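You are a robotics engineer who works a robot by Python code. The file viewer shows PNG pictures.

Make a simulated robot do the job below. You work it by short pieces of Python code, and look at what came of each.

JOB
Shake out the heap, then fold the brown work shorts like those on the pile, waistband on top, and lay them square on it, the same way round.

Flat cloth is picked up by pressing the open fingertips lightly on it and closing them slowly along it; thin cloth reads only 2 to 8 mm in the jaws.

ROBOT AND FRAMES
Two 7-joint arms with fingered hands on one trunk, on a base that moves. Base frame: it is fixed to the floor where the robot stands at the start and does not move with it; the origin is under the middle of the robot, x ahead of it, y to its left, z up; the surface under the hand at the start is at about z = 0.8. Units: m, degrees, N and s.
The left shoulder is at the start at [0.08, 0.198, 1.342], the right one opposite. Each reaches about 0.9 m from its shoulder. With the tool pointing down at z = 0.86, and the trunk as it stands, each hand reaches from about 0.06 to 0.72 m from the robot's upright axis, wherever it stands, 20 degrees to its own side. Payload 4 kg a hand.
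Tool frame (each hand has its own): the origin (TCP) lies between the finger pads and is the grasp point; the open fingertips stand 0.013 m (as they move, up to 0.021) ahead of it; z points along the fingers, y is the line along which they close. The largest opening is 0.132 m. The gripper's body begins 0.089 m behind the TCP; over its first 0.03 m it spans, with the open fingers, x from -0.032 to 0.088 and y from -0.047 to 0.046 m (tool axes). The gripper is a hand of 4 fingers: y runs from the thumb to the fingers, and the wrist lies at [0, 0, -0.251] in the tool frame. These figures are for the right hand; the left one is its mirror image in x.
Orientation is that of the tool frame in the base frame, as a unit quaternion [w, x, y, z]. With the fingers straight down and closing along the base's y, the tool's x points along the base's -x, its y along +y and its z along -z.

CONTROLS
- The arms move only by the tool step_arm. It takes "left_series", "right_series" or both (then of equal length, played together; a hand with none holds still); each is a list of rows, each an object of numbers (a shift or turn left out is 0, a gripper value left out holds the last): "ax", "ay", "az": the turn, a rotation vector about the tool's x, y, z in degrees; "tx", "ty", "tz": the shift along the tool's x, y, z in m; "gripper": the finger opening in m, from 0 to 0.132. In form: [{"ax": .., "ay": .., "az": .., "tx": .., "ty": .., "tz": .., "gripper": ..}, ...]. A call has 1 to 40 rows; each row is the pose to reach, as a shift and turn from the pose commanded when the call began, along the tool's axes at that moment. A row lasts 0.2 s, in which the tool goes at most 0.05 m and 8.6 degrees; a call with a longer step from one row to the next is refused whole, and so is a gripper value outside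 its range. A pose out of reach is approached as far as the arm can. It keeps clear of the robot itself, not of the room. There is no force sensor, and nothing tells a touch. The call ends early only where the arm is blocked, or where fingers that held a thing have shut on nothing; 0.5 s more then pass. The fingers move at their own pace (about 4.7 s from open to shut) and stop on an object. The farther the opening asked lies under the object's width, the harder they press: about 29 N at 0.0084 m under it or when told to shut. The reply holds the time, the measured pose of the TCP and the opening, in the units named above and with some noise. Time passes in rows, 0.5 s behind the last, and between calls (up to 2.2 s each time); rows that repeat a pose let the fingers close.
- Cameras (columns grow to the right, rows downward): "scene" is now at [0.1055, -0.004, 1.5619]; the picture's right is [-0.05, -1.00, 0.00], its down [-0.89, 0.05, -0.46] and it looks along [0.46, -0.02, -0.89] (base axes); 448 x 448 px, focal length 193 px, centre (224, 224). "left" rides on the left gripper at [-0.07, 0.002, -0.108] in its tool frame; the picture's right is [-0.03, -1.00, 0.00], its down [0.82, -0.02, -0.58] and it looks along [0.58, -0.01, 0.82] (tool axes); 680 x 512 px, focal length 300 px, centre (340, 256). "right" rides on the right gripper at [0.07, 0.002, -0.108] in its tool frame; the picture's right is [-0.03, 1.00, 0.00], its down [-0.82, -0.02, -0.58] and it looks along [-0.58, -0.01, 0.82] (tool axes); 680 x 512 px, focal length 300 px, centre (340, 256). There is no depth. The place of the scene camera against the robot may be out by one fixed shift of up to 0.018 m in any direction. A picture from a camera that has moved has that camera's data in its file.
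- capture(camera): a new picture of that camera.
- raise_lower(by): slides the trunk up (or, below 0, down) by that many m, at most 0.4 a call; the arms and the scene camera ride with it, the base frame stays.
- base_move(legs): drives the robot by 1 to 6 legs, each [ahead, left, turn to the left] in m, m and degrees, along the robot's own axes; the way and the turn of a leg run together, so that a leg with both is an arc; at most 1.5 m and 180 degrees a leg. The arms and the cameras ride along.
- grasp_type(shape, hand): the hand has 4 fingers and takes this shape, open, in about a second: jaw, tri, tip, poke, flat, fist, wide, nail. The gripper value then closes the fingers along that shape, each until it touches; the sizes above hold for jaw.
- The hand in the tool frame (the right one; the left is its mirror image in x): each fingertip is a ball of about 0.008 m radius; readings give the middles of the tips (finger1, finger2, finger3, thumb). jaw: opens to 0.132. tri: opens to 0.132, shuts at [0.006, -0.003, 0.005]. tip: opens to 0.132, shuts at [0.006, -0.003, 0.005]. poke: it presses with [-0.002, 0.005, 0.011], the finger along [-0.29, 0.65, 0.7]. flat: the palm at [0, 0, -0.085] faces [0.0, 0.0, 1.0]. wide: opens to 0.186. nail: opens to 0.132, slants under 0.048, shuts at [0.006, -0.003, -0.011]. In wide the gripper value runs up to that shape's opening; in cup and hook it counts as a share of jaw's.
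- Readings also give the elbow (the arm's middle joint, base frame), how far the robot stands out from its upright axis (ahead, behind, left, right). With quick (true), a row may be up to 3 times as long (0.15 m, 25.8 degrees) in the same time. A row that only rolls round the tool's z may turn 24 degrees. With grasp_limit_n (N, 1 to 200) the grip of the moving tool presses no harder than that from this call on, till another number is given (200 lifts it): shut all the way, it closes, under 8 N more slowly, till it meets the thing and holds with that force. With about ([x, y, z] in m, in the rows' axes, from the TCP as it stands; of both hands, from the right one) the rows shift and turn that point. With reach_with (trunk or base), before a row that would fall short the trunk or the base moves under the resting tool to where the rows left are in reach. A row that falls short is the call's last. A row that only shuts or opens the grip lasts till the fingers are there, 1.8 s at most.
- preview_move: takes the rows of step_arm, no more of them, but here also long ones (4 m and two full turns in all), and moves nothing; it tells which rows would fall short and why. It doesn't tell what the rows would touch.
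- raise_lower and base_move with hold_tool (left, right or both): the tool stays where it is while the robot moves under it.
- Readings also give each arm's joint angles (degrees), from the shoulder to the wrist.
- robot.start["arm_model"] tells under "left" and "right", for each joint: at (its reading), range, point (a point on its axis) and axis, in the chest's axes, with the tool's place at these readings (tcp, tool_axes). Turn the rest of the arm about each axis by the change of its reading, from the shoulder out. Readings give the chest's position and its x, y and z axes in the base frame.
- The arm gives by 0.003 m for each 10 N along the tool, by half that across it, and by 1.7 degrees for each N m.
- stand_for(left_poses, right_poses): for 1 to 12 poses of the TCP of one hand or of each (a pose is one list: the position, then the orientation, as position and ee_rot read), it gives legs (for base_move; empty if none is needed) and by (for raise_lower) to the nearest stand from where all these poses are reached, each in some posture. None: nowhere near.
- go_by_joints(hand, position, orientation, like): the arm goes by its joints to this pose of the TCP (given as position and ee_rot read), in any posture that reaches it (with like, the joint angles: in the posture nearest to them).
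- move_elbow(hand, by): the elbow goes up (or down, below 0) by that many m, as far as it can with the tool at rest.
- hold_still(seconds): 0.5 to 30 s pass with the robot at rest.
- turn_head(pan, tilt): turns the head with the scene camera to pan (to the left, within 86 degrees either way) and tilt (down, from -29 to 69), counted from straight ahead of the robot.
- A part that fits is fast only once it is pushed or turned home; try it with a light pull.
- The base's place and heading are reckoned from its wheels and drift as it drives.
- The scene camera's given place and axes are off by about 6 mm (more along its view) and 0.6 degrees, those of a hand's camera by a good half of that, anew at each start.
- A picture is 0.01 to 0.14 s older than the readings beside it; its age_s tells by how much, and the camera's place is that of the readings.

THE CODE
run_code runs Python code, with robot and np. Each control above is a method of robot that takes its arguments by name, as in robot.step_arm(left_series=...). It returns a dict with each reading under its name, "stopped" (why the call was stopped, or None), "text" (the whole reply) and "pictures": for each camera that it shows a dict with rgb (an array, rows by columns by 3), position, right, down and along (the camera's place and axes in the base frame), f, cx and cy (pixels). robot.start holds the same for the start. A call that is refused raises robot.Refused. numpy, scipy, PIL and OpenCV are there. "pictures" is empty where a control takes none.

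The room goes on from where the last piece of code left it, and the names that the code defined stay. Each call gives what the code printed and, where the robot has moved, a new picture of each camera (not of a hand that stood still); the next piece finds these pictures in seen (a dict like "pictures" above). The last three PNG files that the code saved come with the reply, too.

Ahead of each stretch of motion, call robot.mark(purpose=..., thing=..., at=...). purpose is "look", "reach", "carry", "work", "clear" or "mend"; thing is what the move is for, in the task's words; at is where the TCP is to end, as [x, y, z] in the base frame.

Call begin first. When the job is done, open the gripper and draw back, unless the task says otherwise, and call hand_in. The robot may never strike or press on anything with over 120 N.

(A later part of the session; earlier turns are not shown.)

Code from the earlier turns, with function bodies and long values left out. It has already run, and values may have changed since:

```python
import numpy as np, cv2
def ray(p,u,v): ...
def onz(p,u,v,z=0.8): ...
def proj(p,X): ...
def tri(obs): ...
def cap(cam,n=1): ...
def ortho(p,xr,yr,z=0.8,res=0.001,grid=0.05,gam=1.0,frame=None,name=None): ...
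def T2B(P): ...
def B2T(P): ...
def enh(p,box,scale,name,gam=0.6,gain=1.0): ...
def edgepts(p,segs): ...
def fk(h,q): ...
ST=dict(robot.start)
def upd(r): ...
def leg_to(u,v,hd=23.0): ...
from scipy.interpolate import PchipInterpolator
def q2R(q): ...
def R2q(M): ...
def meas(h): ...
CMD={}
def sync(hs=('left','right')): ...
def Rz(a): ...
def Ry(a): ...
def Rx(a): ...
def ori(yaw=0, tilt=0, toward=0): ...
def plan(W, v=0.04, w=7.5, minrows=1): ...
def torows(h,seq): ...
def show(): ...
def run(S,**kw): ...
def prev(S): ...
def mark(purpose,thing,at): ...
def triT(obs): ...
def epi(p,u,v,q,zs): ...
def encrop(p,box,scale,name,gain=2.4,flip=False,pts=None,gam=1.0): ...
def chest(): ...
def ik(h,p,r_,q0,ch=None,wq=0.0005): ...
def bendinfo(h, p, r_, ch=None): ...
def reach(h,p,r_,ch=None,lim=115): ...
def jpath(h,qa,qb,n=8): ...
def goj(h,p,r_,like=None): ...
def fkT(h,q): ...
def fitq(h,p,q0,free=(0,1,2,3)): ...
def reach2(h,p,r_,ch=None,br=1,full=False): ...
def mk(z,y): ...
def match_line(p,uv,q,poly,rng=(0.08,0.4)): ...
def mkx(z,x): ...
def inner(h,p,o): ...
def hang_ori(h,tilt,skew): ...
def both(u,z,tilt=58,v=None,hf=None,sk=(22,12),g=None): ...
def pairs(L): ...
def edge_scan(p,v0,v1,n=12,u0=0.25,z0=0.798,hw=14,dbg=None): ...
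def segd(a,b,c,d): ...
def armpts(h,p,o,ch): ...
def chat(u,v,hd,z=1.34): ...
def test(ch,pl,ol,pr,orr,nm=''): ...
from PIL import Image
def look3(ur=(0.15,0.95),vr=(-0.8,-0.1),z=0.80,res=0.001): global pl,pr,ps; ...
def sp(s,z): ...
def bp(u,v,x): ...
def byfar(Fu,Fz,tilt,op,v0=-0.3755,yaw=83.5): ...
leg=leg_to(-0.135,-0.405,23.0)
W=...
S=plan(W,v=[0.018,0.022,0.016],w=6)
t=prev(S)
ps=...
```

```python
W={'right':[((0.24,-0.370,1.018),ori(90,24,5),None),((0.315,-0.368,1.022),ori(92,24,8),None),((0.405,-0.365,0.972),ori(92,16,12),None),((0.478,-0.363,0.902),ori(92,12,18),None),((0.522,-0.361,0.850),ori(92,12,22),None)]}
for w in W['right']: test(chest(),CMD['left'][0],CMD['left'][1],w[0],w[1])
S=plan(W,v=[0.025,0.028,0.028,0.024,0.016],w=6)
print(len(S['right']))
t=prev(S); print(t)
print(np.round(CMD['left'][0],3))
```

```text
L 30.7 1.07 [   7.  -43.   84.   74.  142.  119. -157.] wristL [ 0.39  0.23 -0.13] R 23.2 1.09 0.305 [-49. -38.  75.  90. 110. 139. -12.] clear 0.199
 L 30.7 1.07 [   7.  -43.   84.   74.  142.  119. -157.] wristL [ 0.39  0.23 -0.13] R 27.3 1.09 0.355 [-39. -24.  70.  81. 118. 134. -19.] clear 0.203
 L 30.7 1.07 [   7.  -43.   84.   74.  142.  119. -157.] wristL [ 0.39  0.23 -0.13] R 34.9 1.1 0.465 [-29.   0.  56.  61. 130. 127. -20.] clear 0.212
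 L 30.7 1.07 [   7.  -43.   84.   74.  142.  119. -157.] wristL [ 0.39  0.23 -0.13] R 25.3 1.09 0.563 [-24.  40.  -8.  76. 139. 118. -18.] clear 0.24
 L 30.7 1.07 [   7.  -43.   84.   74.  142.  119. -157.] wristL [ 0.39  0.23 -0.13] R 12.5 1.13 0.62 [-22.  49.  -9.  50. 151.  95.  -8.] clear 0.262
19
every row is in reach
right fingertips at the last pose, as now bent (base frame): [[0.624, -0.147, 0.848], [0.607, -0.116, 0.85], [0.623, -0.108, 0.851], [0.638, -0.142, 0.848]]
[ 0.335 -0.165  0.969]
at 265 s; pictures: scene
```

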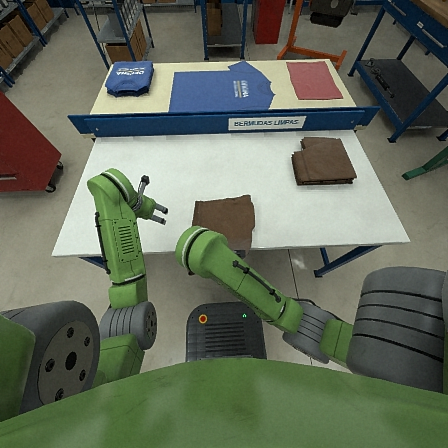

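```python
mark('work','brown work shorts: fold waistband over the legs',(0.522,-0.361,0.850))
r=run(S); show()
ps=cap('scene',8)
ortho(ps,(0.2,0.7),(-0.7,-0.15),z=0.815,res=0.0007,frame=T2B,gam=0.6,grid=0.05,name='o1.png');
pr=cap('right',4); encrop(pr,(0,0,680,420),1.5,'a.png',gain=2.6)
pl=cap('left',4); ortho(pl,(0.2,0.6),(-0.6,-0.2),z=0.815,res=0.0006,frame=T2B,gam=0.55,grid=0.05,name='o2.png');
```

```text
left [ 0.3349 -0.1651  0.9693] err [-0.0001  0.0001  0.0001] z [ 0.31 -0.   -0.95] y [0.32 0.94 0.1 ] w 0.0701 q [6.4, -33.8, 68.8, 86.0, 135.7, 129.0, -162.1] elb [-0.02 -0.2   1.08]
right [ 0.5212 -0.3609  0.8508] err [-0.0008  0.0001  0.0008] z [ 0.2   0.07 -0.98] y [-0.98 -0.02 -0.2 ] w 0.0137 q [-22.2, 39.8, 11.9, 38.2, 151.9, 92.8, -6.9] elb [ 0.19 -0.5   1.14]
t 270.2 chest [-0.132 -0.4    1.34 ] stopped None
at 270 s; pictures: scene, right, o1.png, a.png, o2.png
```

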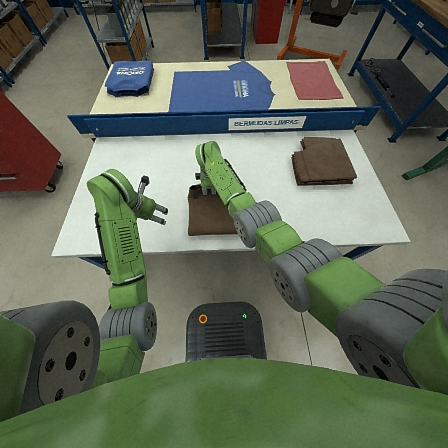

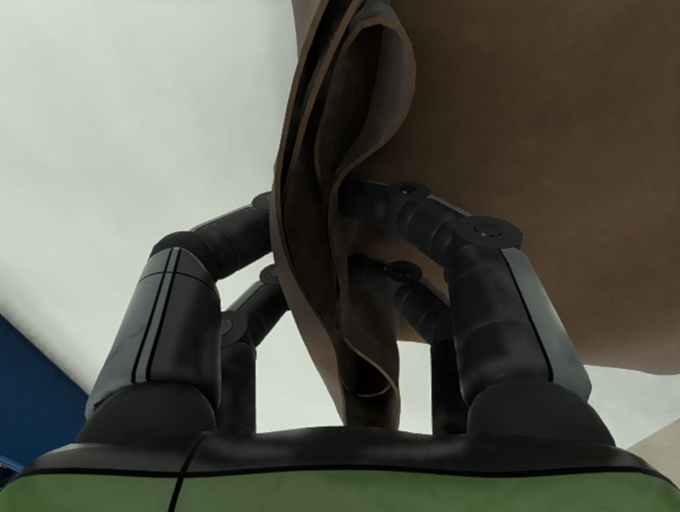

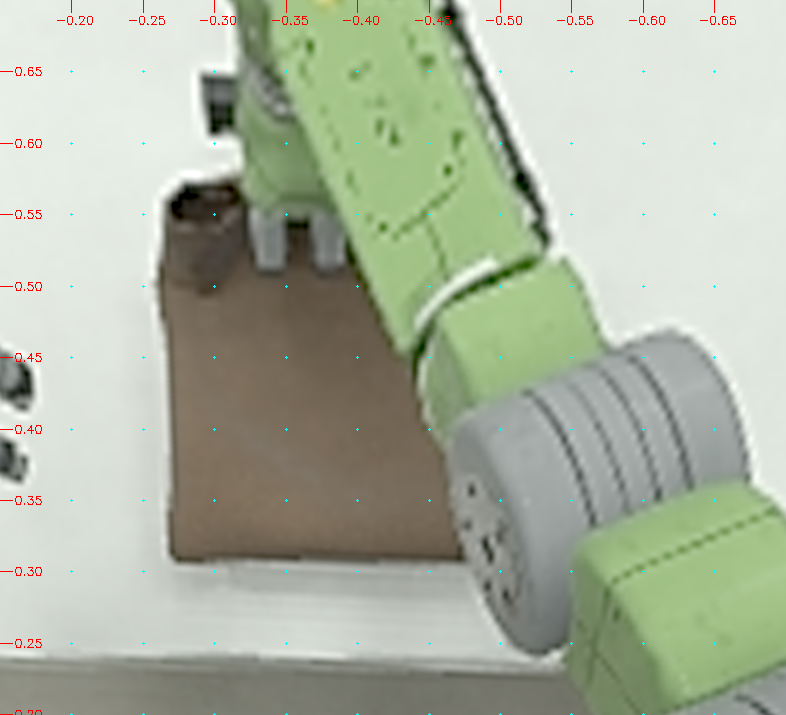

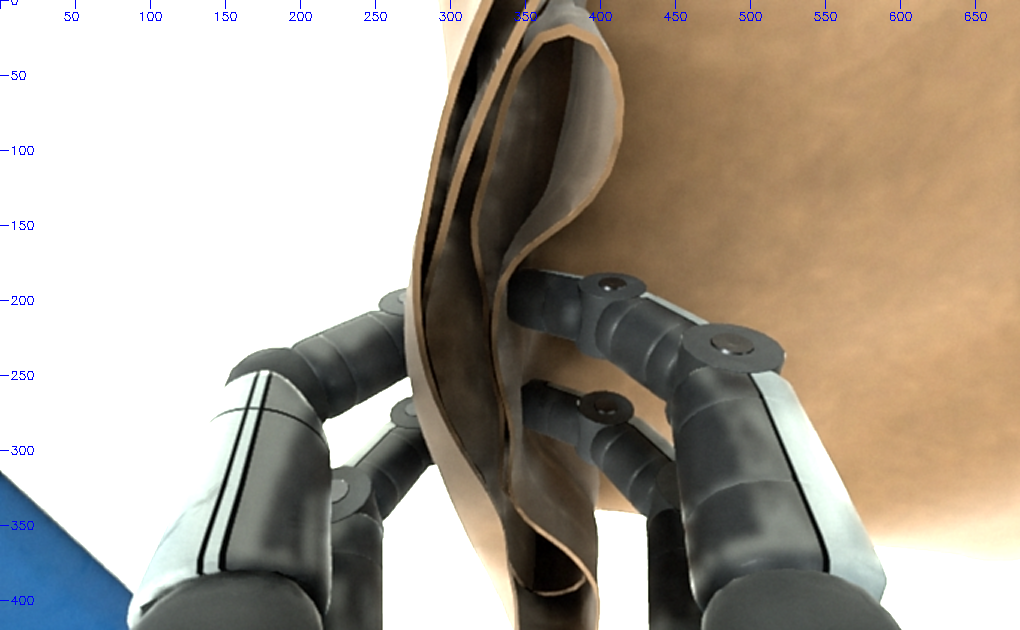

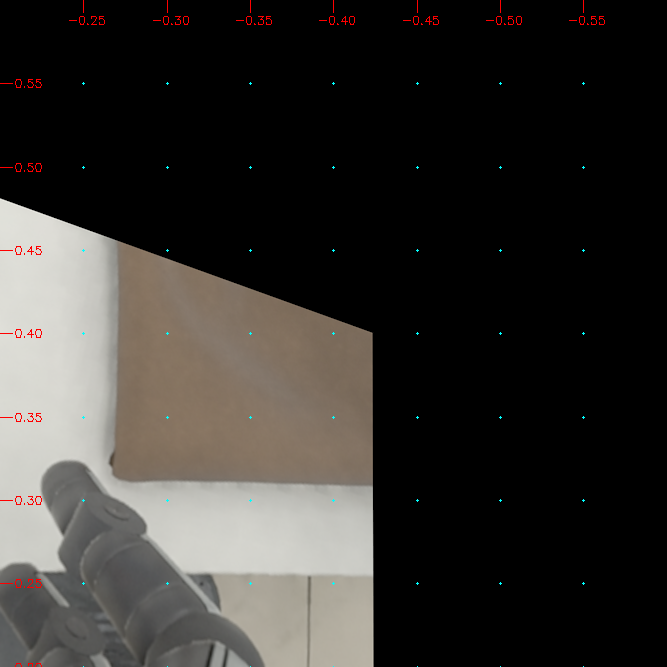

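```python
rows=[]
for i in range(1,14):
    f=min(i/13,1)
    rows.append((np.array([0.522+0.034*f,-0.361+0.001*f,0.850+0.012*f]),ori(92,12+9*f,22-8*f),0.075))
S={'right':rows}
print(reach2('right',rows[-1][0],rows[-1][1],full=True))
t=prev(S); print(t)
if t.startswith('every'):
    mark('clear','brown work shorts: let go of the waistband',rows[-1][0])
    r=run(S); show()
    ps=cap('scene',8)
    ortho(ps,(0.2,0.7),(-0.7,-0.15),z=0.815,res=0.0007,frame=T2B,gam=0.6,grid=0.05,name='o1.png');
    pr=cap('right',4); encrop(pr,(0,0,680,420),1.5,'a.png',gain=2.6)
    ortho(pr,(0.3,0.7),(-0.6,-0.2),z=0.815,res=0.0006,frame=T2B,gam=0.55,grid=0.05,name='o2.png');
```

```text
{'m': np.float64(11.9), 'q': [-22.0, 46.0, -5.0, 52.0, 152.0, 85.0], 'elbz': np.float64(1.12), 'd': np.float64(0.614)}
every row is in reach
right fingertips at the last pose, as now bent (base frame): [[0.656, -0.133, 0.859], [0.639, -0.101, 0.86], [0.653, -0.094, 0.865], [0.669, -0.128, 0.862]]
left [ 0.3349 -0.1651  0.9693] err [-0.0001  0.0001  0.0001] z [ 0.31 -0.   -0.95] y [0.32 0.94 0.1 ] w 0.0701 q [6.4, -33.8, 68.8, 86.0, 135.7, 129.0, -162.1] elb [-0.02 -0.2   1.08]
right [ 0.5551 -0.3605  0.8626] err [-0.0009 -0.0005  0.0006] z [ 0.35  0.09 -0.93] y [-0.94 -0.02 -0.35] w 0.076 q [-22.0, 38.1, 11.6, 41.9, 152.9, 83.7, -3.5] elb [ 0.18 -0.5   1.13]
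t 273.3 chest [-0.132 -0.4    1.34 ] stopped None
at 273 s; pictures: scene, right, o1.png, a.png, o2.png
```

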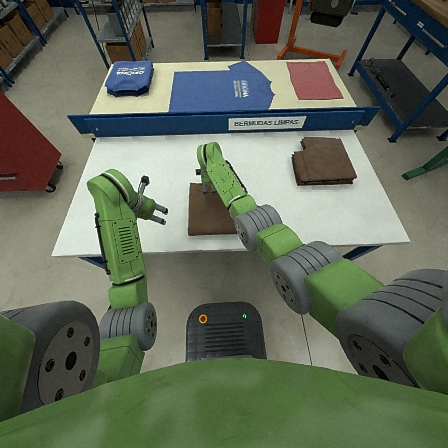

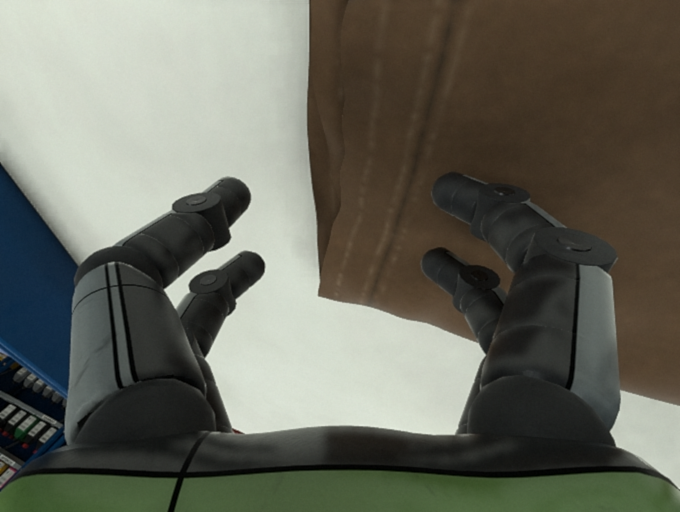

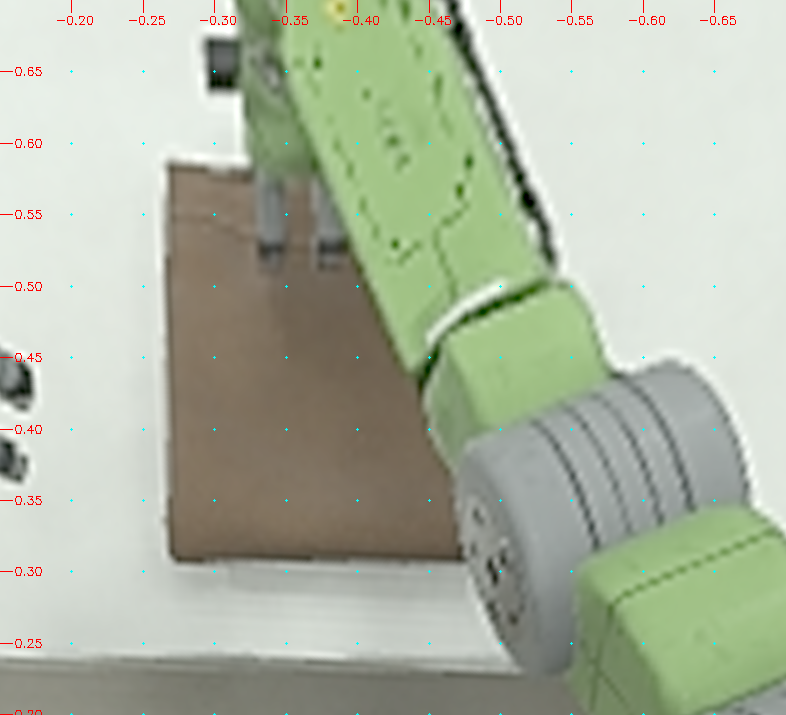

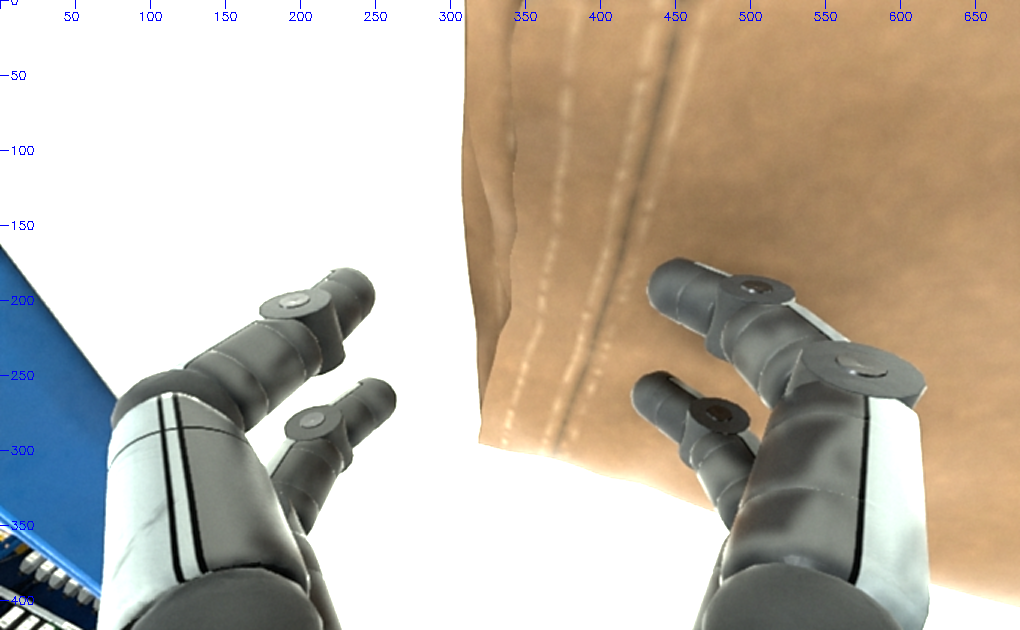

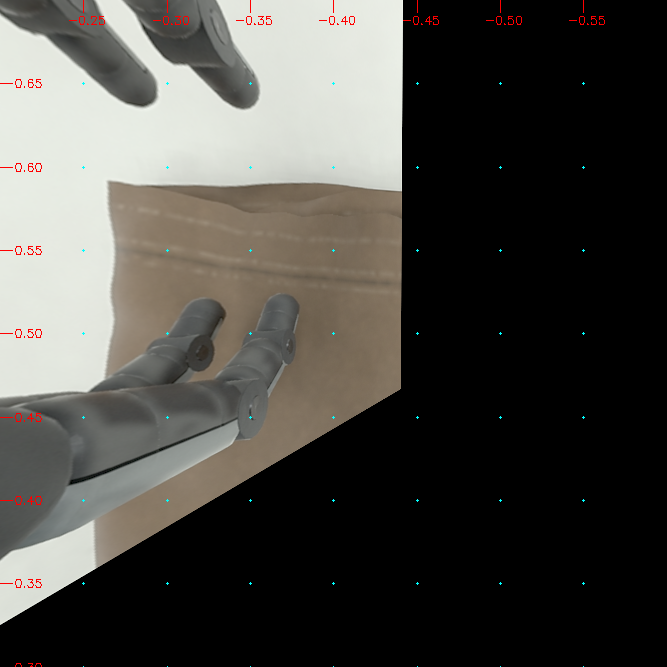

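```python
oh=ori(90,16,0)
W={'right':[((0.535,-0.375,0.90),ori(92,18,12),0.12),((0.42,-0.47,0.91),ori(91,16,5),0.12),((0.295,-0.502,0.885),oh,0.12)],
   'left':[((0.33,-0.17,0.968),ori(0,18,0),0.12),((0.315,-0.225,0.94),ori(50,17,0),0.12),((0.295,-0.314,0.885),oh,0.12)]}
S=plan(W,v=0.03,w=7.5)
for i in range(0,len(S['left']),3): test(chest(),S['left'][i][0],S['left'][i][1],S['right'][i][0],S['right'][i][1])
test(chest(),(0.245,-0.314,0.82),ori(90,35,0),(0.245,-0.502,0.82),ori(90,35,0),'grip')
test(chest(),(0.33,-0.314,0.98),ori(90,40,0),(0.33,-0.502,0.98),ori(90,40,0),'lift')
test(chest(),(0.40,-0.314,1.12),ori(90,48,0),(0.40,-0.502,1.12),ori(90,48,0),'top')
print(len(S['right']))
t=prev(S); print(t)
```

```text
L 30.7 1.07 [   7.  -43.   83.   76.  141.  120. -150.] wristL [ 0.39  0.23 -0.13] R 14.7 1.11 0.604 [-22.  45.  -5.  57. 149.  92.  -7.] clear 0.269
 L 31.0 1.07 [   5.  -44.   81.   78.  140.  121. -127.] wristL [ 0.38  0.22 -0.13] R 21.9 1.09 0.569 [-21.  41.  -8.  74. 142. 108. -16.] clear 0.272
 L 31.9 1.06 [   0.  -41.   73.   84.  137.  123. -102.] wristL [ 0.38  0.2  -0.15] R 28.8 1.06 0.511 [-18.  25.   2.  87. 135. 121. -25.] clear 0.274
 L 32.9 1.05 [ -6. -37.  64.  90. 135. 124. -75.] wristL [ 0.37  0.17 -0.16] R 34.2 1.03 0.452 [-17.   7.  18.  93. 130. 129. -32.] clear 0.259
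 L 34.5 1.03 [-15. -28.  46.  99. 131. 127. -46.] wristL [ 0.36  0.12 -0.19] R 34.7 1.03 0.397 [-17. -12.  32.  98. 130. 128. -30.] clear 0.221
grip L 28.3 1.03 [-36. -31.   8. 119. 136.  81.  16.] wristL [ 0.23  0.09 -0.31] R 25.6 1.03 0.362 [-32. -32.   6. 121. 138.  79.  13.] clear 0.188
lift L 33.2 1.04 [-27. -34.  43. 112. 131. 103. -10.] wristL [ 0.3   0.09 -0.17] R 30.9 1.04 0.293 [-23. -34.  42. 115. 133. 103. -12.] clear 0.188
top L 40.3 1.07 [-23. -21.  58. 104. 124. 118. -26.] wristL [ 0.35  0.08 -0.05] R 39.0 1.07 0.287 [-20. -23.  60. 105. 126. 117. -27.] clear 0.188
15
every row is in reach
left fingertips at the last pose, as now bent (base frame): [[0.35, -0.174, 0.869], [0.364, -0.207, 0.869], [0.441, -0.174, 0.893], [0.426, -0.14, 0.893]]
right fingertips at the last pose, as now bent (base frame): [[0.436, -0.381, 0.868], [0.421, -0.348, 0.868], [0.502, -0.313, 0.893], [0.516, -0.348, 0.892]]
at 273 s; pictures: scene
```

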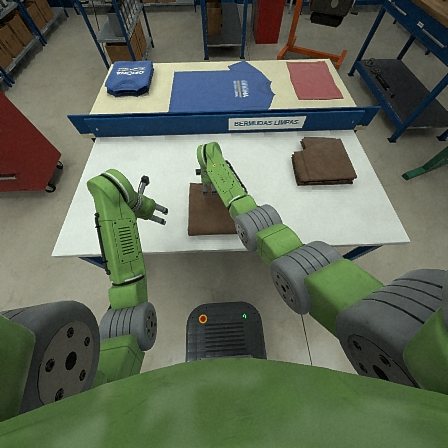

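```python
mark('reach','folded brown work shorts: cross fold',(0.295,-0.502,0.885))
r=run(S); show()
ps=cap('scene',10)
ortho(ps,(0.2,0.7),(-0.7,-0.15),z=0.815,res=0.0007,frame=T2B,gam=0.6,grid=0.05,name='o1.png');
pr=cap('right',6); pl=cap('left',6)
a=ortho(pl,(0.2,0.62),(-0.62,-0.22),z=0.812,res=0.0007,frame=T2B,gam=0.55,grid=0.05)
b=ortho(pr,(0.2,0.62),(-0.62,-0.22),z=0.812,res=0.0007,frame=T2B,gam=0.55,grid=0.05)
Image.fromarray(np.hstack([a,b])).save('o2.png')
```

```text
left [ 0.2954 -0.3147  0.8848] err [ 0.0004 -0.0007 -0.0002] z [ 0.28 -0.   -0.96] y [-0.96  0.   -0.28] w 0.119 q [-22.1, -22.7, 36.7, 101.0, 130.5, 124.4, -23.6] elb [-0.05 -0.21  1.03]
right [ 0.2944 -0.5031  0.8856] err [-0.0006 -0.0011  0.0006] z [ 0.28  0.   -0.96] y [-0.96 -0.   -0.28] w 0.12 q [-18.3, -28.2, 43.2, 98.6, 133.2, 121.6, -24.6] elb [-0.05 -0.6   1.04]
t 276.8 chest [-0.133 -0.401  1.34 ] stopped None
at 277 s; pictures: scene, right, left, o1.png, o2.png
```

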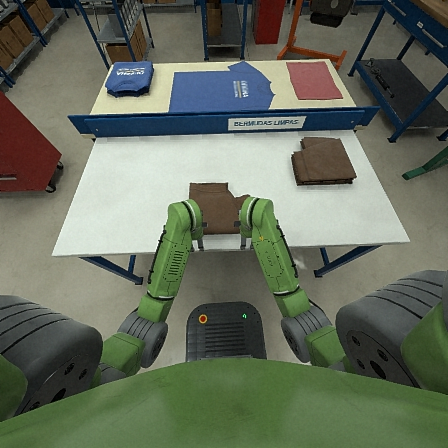

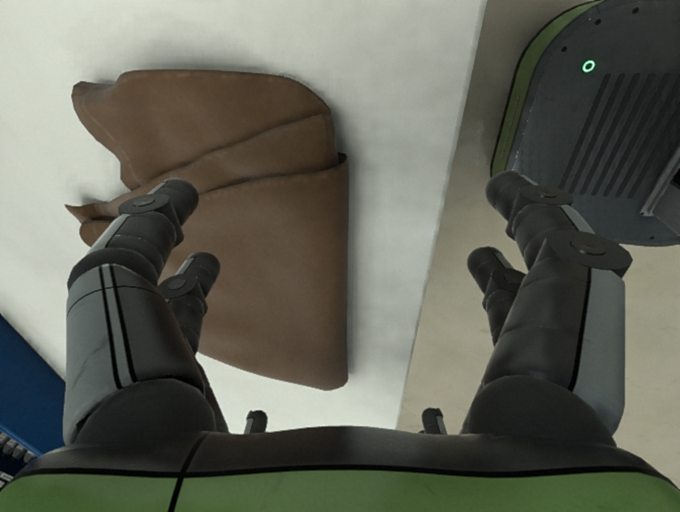

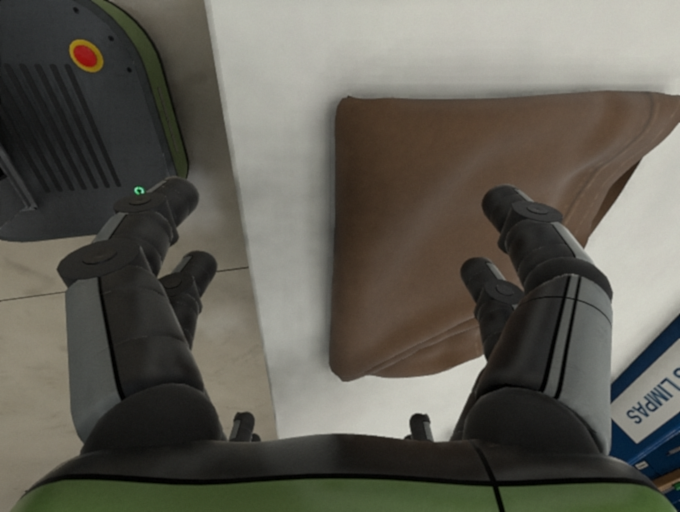

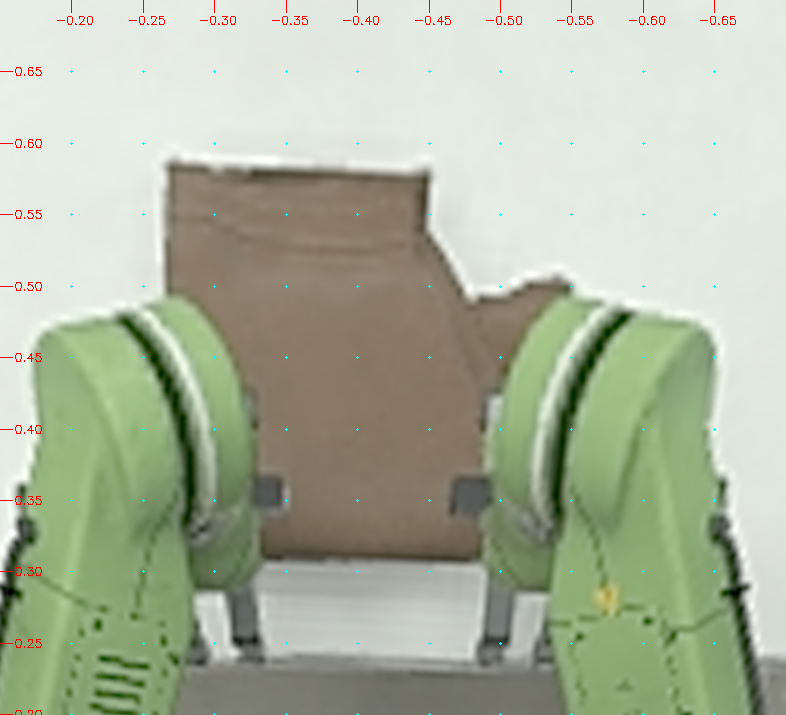

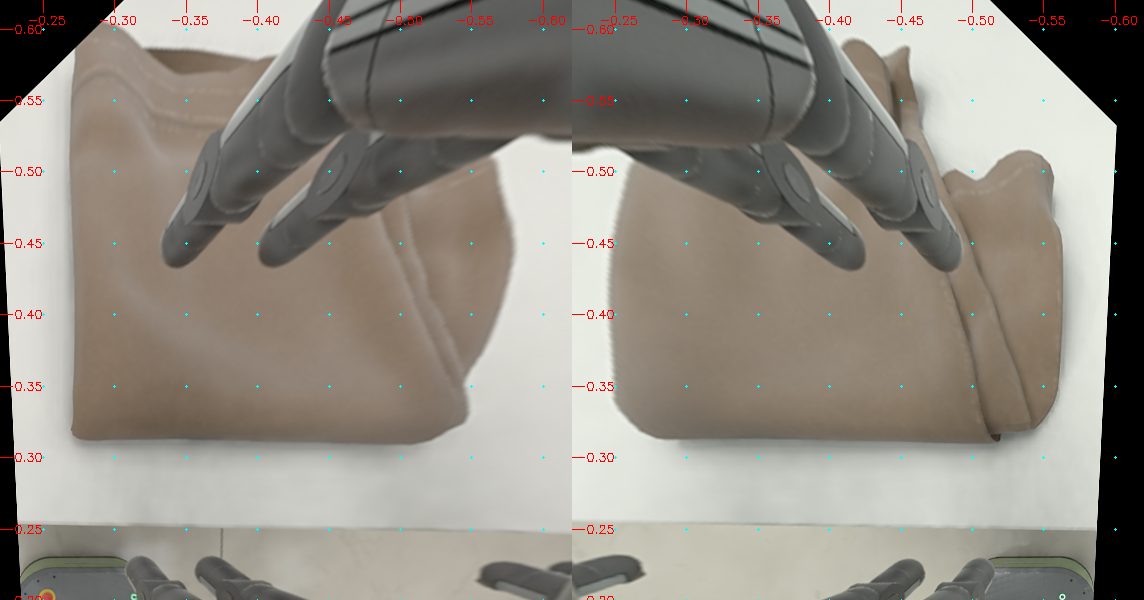

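```python
VL,VR=-0.303,-0.485
def FN(F,N,v):
    d=np.array(F)-np.array(N); sp_=np.hypot(*d); tilt=np.degrees(np.arctan2(d[1],d[0])); o=ori(90,tilt,0)
    M=(np.array(F)+np.array(N))/2
    return np.array([M[0],v,M[1]])-o[:,2]*0.005,o,max(sp_-0.016,0),tilt
key=np.array([[0.346,0.822,0.225,0.787],[0.30,0.822,0.231,0.787],[0.28,0.822,0.235,0.789],[0.268,0.822,0.238,0.796],[0.261,0.824,0.240,0.806],[0.258,0.826,0.2435,0.8135]])
spk=np.hypot(key[:,0]-key[:,2],key[:,1]-key[:,3]); itp=PchipInterpolator(-spk,key)
seq=[itp(-s) for s in np.linspace(spk[0],spk[-1],23)]
pl0,o0,g0_,_=FN(key[0,:2],key[0,2:],VL); pr0,_,_,_=FN(key[0,:2],key[0,2:],VR)
S=plan({'left':[(pl0+[0,0,0.022],o0,g0_),(pl0,o0,g0_)],'right':[(pr0+[0,0,0.022],o0,g0_),(pr0,o0,g0_)]},v=[0.022,0.008])
CL={'left':[],'right':[]}
for k in seq[1:]:
    for h,v in (('left',VL),('right',VR)):
        p_,o,g,tl=FN(k[:2],k[2:],v); CL[h].append((p_,o,g))
    print(np.round(k,3),np.round(p_,3),round(g,4),round(tl,1))
test(chest(),CL['left'][-1][0],CL['left'][-1][1],CL['right'][-1][0],CL['right'][-1][1],'grip')
full={h:S[h]+CL[h] for h in S}
t=prev(full); print(len(full['left']),t)
if t.startswith('every'):
    mark('reach','folded brown work shorts: cross fold',CL['right'][-1][0])
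    r=run({h:S[h]+CL[h][:11] for h in S}); show()
    ps=cap('scene',10)
    ortho(ps,(0.2,0.7),(-0.7,-0.15),z=0.815,res=0.0007,frame=T2B,gam=0.6,grid=0.05,name='o1.png');
    pr=cap('right',6); pl=cap('left',6)
    a=ortho(pl,(0.2,0.62),(-0.62,-0.22),z=0.812,res=0.0007,frame=T2B,gam=0.55,grid=0.05)
    b=ortho(pr,(0.2,0.62),(-0.62,-0.22),z=0.812,res=0.0007,frame=T2B,gam=0.55,grid=0.05)
    Image.fromarray(np.hstack([a,b])).save('o2.png')
```

```text
[0.341 0.822 0.225 0.787] [ 0.282 -0.485  0.809] 0.1051 16.8
[0.337 0.822 0.226 0.787] [ 0.28  -0.485  0.809] 0.1002 17.5
[0.332 0.822 0.226 0.787] [ 0.278 -0.485  0.809] 0.0953 18.3
[0.327 0.822 0.227 0.787] [ 0.276 -0.485  0.809] 0.0904 19.2
[0.323 0.822 0.228 0.787] [ 0.273 -0.485  0.809] 0.0855 20.2
[0.318 0.822 0.228 0.787] [ 0.271 -0.485  0.809] 0.0806 21.2
[0.314 0.822 0.229 0.787] [ 0.269 -0.485  0.809] 0.0758 22.4
[0.309 0.822 0.23  0.787] [ 0.267 -0.485  0.809] 0.0709 23.7
[0.305 0.822 0.23  0.787] [ 0.265 -0.485  0.809] 0.0661 25.2
[0.3   0.822 0.231 0.787] [ 0.263 -0.485  0.809] 0.0614 26.9
[0.295 0.822 0.232 0.787] [ 0.261 -0.485  0.809] 0.0566 28.7
[0.291 0.822 0.233 0.787] [ 0.259 -0.485  0.809] 0.0516 30.7
[0.286 0.822 0.234 0.788] [ 0.257 -0.485  0.809] 0.0466 32.9
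[0.282 0.822 0.235 0.789] [ 0.255 -0.485  0.809] 0.0418 35.2
[0.278 0.822 0.236 0.79 ] [ 0.254 -0.485  0.81 ] 0.0373 37.4
[0.274 0.822 0.236 0.791] [ 0.252 -0.485  0.811] 0.0325 39.1
[0.271 0.822 0.237 0.794] [ 0.251 -0.485  0.812] 0.0275 40.3
[0.267 0.822 0.238 0.797] [ 0.249 -0.485  0.813] 0.0226 41.1
[0.264 0.823 0.239 0.801] [ 0.248 -0.485  0.815] 0.0176 41.2
[0.262 0.824 0.24  0.805] [ 0.247 -0.485  0.818] 0.0128 40.8
[0.26  0.825 0.241 0.809] [ 0.247 -0.485  0.821] 0.0081 40.4
[0.258 0.826 0.244 0.814] [ 0.247 -0.485  0.824] 0.0031 40.8
grip L 29.7 1.04 [-36. -36.  10. 118. 134.  71.  23.] wristL [ 0.22  0.1  -0.33] R 30.9 1.03 0.371 [-40. -34.  10. 117. 131.  74.  25.] clear 0.182
28 every row is in reach
left fingertips at the last pose, as now bent (base frame): [[0.295, -0.185, 0.776], [0.309, -0.218, 0.776], [0.404, -0.178, 0.865], [0.389, -0.144, 0.865]]
right fingertips at the last pose, as now bent (base frame): [[0.38, -0.386, 0.775], [0.366, -0.353, 0.775], [0.461, -0.312, 0.864], [0.475, -0.347, 0.864]]
left [ 0.2588 -0.3037  0.81  ] err [-0.0024 -0.0007  0.0011] z [ 0.48 -0.   -0.88] y [-0.88  0.   -0.48] w 0.03 q [-27.5, -31.8, 20.4, 108.9, 141.9, 85.5, 3.5] elb [-0.13 -0.16  1.02]
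right [ 0.2548 -0.4866  0.8125] err [-0.0064 -0.0016  0.0036] z [ 0.48 -0.   -0.88] y [-0.88 -0.   -0.48] w 0.0254 q [-29.9, -34.9, 26.3, 105.8, 140.2, 86.4, 6.6] elb [-0.13 -0.64  1.03]
t 281.4 chest [-0.138 -0.401  1.34 ] stopped None
at 282 s; pictures: scene, right, left, o1.png, o2.png
```

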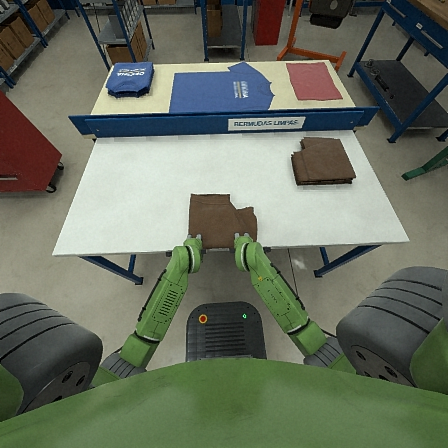

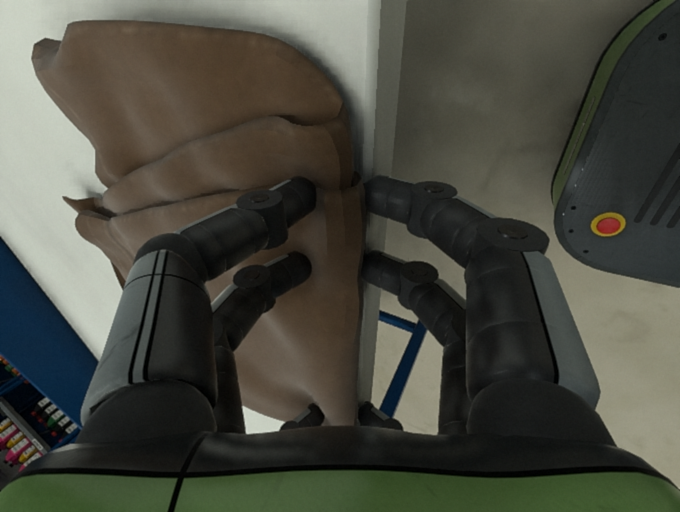

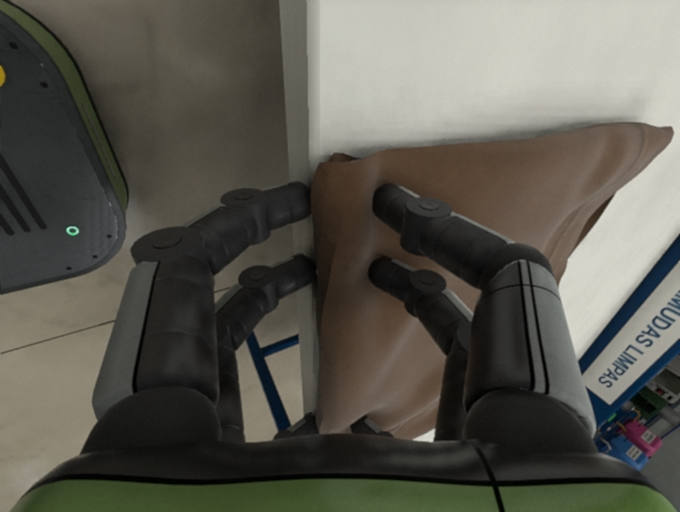

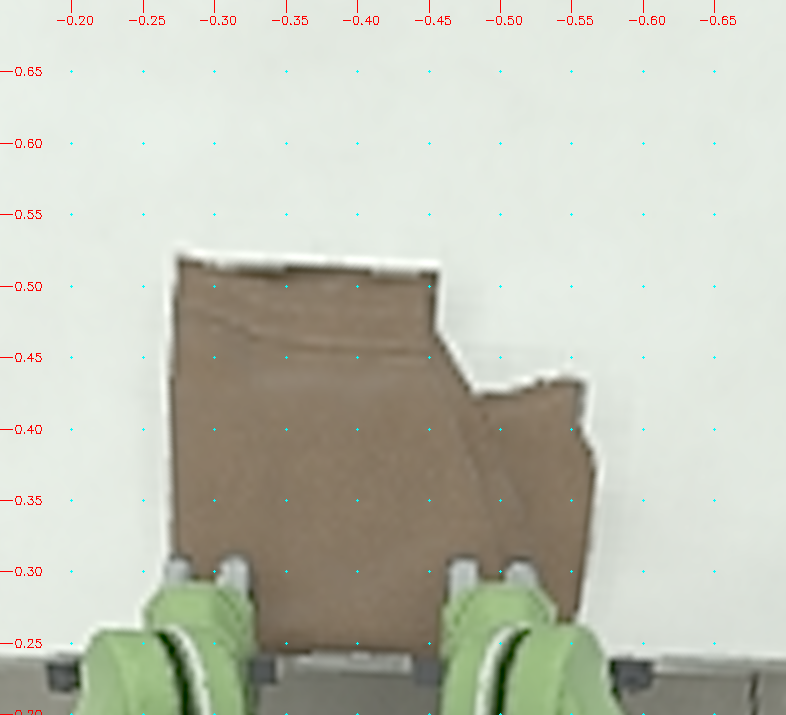

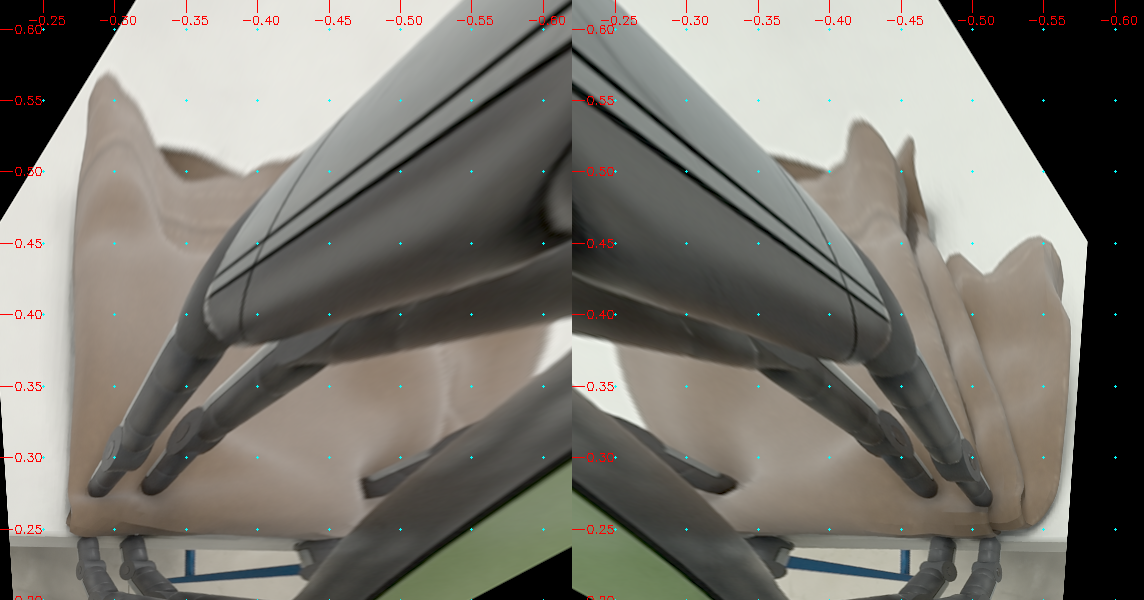

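```python
def tips(h):
    p_,o=meas(h)[:2]; return np.array([p_+o@np.array(t) for t in ST[h+'_fingertips']])
for h in ('left','right'):
    print(h,ST[h+'_width'],ST[h+'_fingertips']); print(np.round(tips(h),4))
print(r['text'])
print([round(x['gripper'],4) for x in torows('right',S['right']+CL['right'][:11])])
encrop(pr,(240,100,460,340),4,'a.png',gain=2.8)
encrop(pl,(230,100,450,340),4,'b.png',gain=2.8)
```

```text
left 0.03 [[-0.0184, 0.0186, 0.0022], [0.0179, 0.0195, 0.0032], [0.0185, -0.0225, 0.0026], [-0.0189, -0.0194, 0.0044]]
[[ 0.2436 -0.2853  0.7991]
 [ 0.2433 -0.3216  0.7978]
 [ 0.2798 -0.3222  0.8185]
 [ 0.278  -0.2848  0.8155]]
right 0.0254 [[0.0181, 0.0165, 0.0033], [-0.0182, 0.0153, 0.0027], [-0.0179, -0.0233, 0.0037], [0.019, -0.0168, 0.004]]
[[ 0.2419 -0.5047  0.8018]
 [ 0.2427 -0.4684  0.8028]
 [ 0.2771 -0.4687  0.8203]
 [ 0.2715 -0.5056  0.8171]]
clock: 281.4
left_position: [0.3569, -0.1784, 0.81]
left_ee_rot: [-0.207, 0.808, -0.535, 0.137]
left_width: 0.03
left_shape: jaw
left_fingertips: [[-0.0184, 0.0186, 0.0022], [0.0179, 0.0195, 0.0032], [0.0185, -0.0225, 0.0026], [-0.0189, -0.0194, 0.0044]]
left_joint angles: [-27.5, -31.8, 20.4, 108.9, 141.9, 85.5, 3.5]
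left_elbow: [-0.059, -0.203, 1.025]
right_position: [0.4247, -0.3483, 0.8125]
right_ee_rot: [-0.205, 0.808, -0.535, 0.137]
right_width: 0.0254
right_shape: jaw
right_fingertips: [[0.0181, 0.0165, 0.0033], [-0.0182, 0.0153, 0.0027], [-0.0179, -0.0233, 0.0037], [0.019, -0.0168, 0.004]]
right_joint angles: [-29.9, -34.9, 26.3, 105.8, 140.2, 86.4, 6.6]
right_elbow: [0.133, -0.64, 1.031]
left joints allow a turn about the tool's z of: [180.0, -170.0]
right joints allow a turn about the tool's z of: [160.0, -180.0]
trunk travel left (down, up): [-0.749, 0.091]
robot x, y, heading: [0.0345, -0.4227, 23.2]
stands out: [0.43, 0.28, 0.32, 0.32]
chest position: [0.0296, -0.4233, 1.3398]
chest axes: [[0.9176, 0.3976, 0.0025], [-0.3976, 0.9176, 0.0], [-0.0023, -0.001, 1.0]]
head pan, tilt: [-3.0, 62.7]
[0.11, 0.11, 0.11, 0.11, 0.11, 0.11, 0.1051, 0.1002, 0.0953, 0.0904, 0.0855, 0.0806, 0.0758, 0.0709, 0.0661, 0.0614, 0.0566]
at 282 s; pictures: a.png, b.png
```

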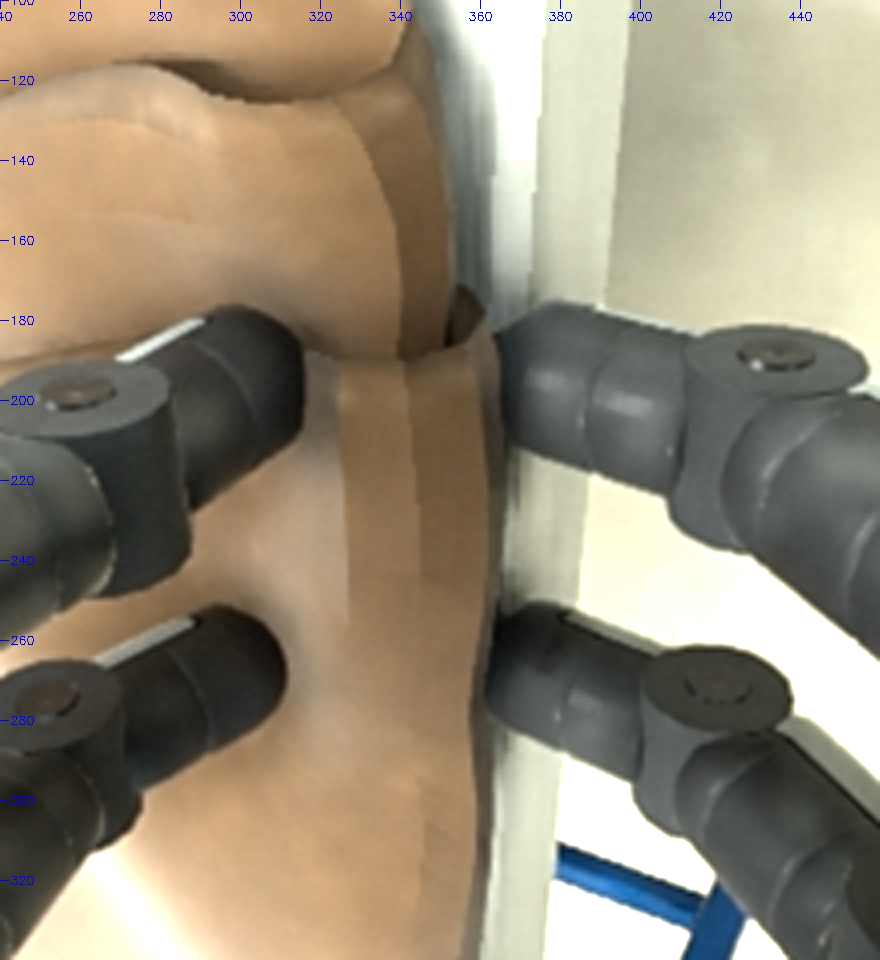

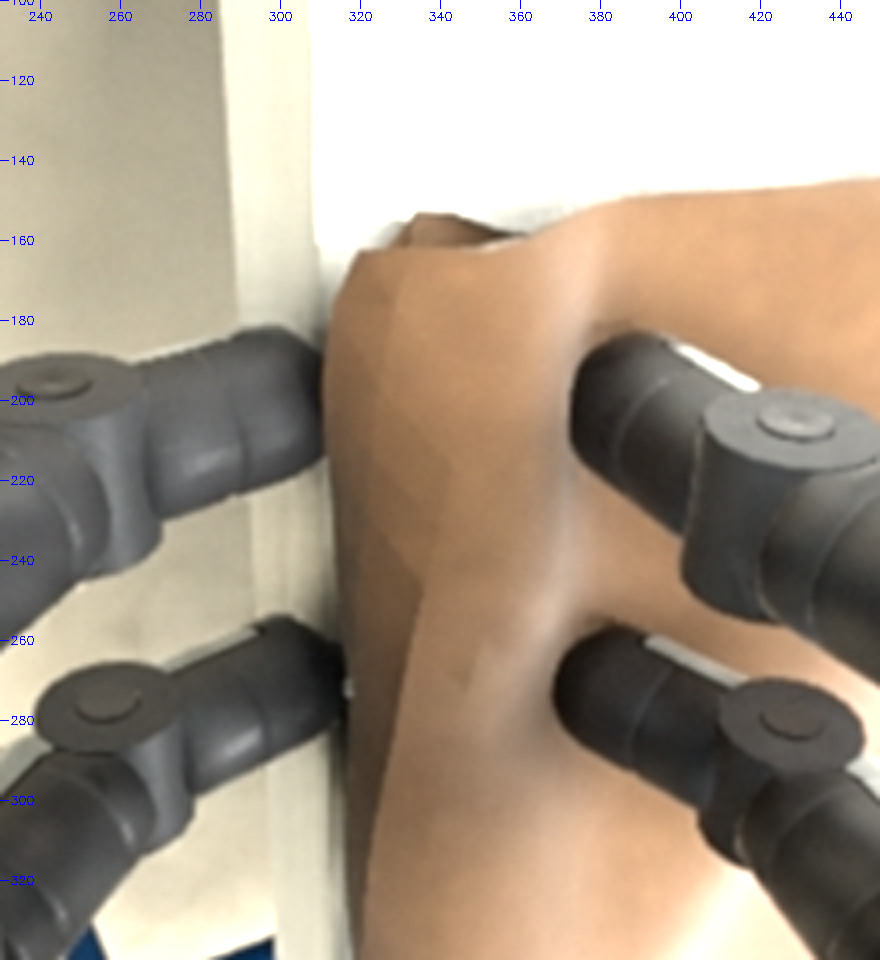

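```python
def byF(F,tilt,op,v):
    o=ori(90,tilt,0); h=op/2+0.008
    Fp=np.array([F[0],v,F[1]]); return Fp+o[:,1]*h-o[:,2]*0.005,o,Fp+o[:,1]*2*h
seq=[((0.279,0.818),31,0.033,0.047),((0.279,0.819),33.5,0.038,0.047),((0.279,0.820),36,0.043,0.047),((0.279,0.8205),38,0.047,0.047),((0.277,0.8205),39.5,0.047,0.047),
     ((0.271,0.8205),40,0.047,0.047),((0.264,0.8205),40,0.047,0.047),((0.259,0.8205),40,0.047,0.047)]
S={'left':[],'right':[]}
for F,tl,op,g in seq:
    for h,v in (('left',VL),('right',VR)):
        p_,o,N=byF(F,tl,op,v); S[h].append((p_,o,g))
    print(np.round(p_,3),np.round(N,3))
t=prev(S); print(t)
if t.startswith('every'):
    mark('reach','folded brown work shorts: cross fold',(0.247,VR,0.823))
    r=run(S); show()
    for h in ('left','right'): print(np.round(tips(h),4))
    pr=cap('right',6); pl=cap('left',6)
    encrop(pr,(200,60,500,340),3,'a.png',gain=2.8)
    encrop(pl,(190,60,490,340),3,'b.png',gain=2.8)
    ps=cap('scene',10)
    ortho(ps,(0.15,0.6),(-0.65,-0.2),z=0.815,res=0.0007,frame=T2B,gam=0.6,grid=0.05,name='o1.png');
```

```text
[ 0.255 -0.485  0.81 ] [ 0.237 -0.485  0.793]
[ 0.254 -0.485  0.808] [ 0.234 -0.485  0.789]
[ 0.252 -0.485  0.807] [ 0.231 -0.485  0.785]
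[ 0.251 -0.485  0.805] [ 0.229 -0.485  0.782]
[ 0.25  -0.485  0.804] [ 0.228 -0.485  0.78 ]
[ 0.244 -0.485  0.804] [ 0.223 -0.485  0.78 ]
[ 0.237 -0.485  0.804] [ 0.216 -0.485  0.78 ]
[ 0.232 -0.485  0.804] [ 0.211 -0.485  0.78 ]
every row is in reach
left fingertips at the last pose, as now bent (base frame): [[0.314, -0.177, 0.789], [0.328, -0.21, 0.789], [0.357, -0.198, 0.816], [0.341, -0.164, 0.814]]
right fingertips at the last pose, as now bent (base frame): [[0.401, -0.377, 0.791], [0.386, -0.344, 0.792], [0.414, -0.332, 0.816], [0.424, -0.368, 0.812]]
left [ 0.2313 -0.3032  0.8043] err [-0.0003 -0.0002  0.0002] z [ 0.64  0.   -0.77] y [-0.77 -0.   -0.64] w 0.0467 q [-38.9, -38.7, 13.9, 113.3, 133.2, 68.7, 28.0] elb [-0.17 -0.11  1.04]
right [ 0.2313 -0.4855  0.8044] err [-0.0004 -0.0005  0.0003] z [ 0.64  0.   -0.77] y [-0.77  0.   -0.64] w 0.0469 q [-41.8, -40.6, 19.2, 109.7, 130.8, 70.5, 31.3] elb [-0.16 -0.69  1.04]
t 284.4 chest [-0.135 -0.401  1.34 ] stopped None
[[ 0.2105 -0.2853  0.7802]
 [ 0.2113 -0.3213  0.7814]
 [ 0.2586 -0.3209  0.8201]
 [ 0.2591 -0.2848  0.8202]]
[[ 0.2103 -0.5041  0.7799]
 [ 0.21   -0.4674  0.7804]
 [ 0.2585 -0.4672  0.8214]
 [ 0.2588 -0.5047  0.8212]]
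at 284 s; pictures: scene, right, left, a.png, b.png, o1.png
```

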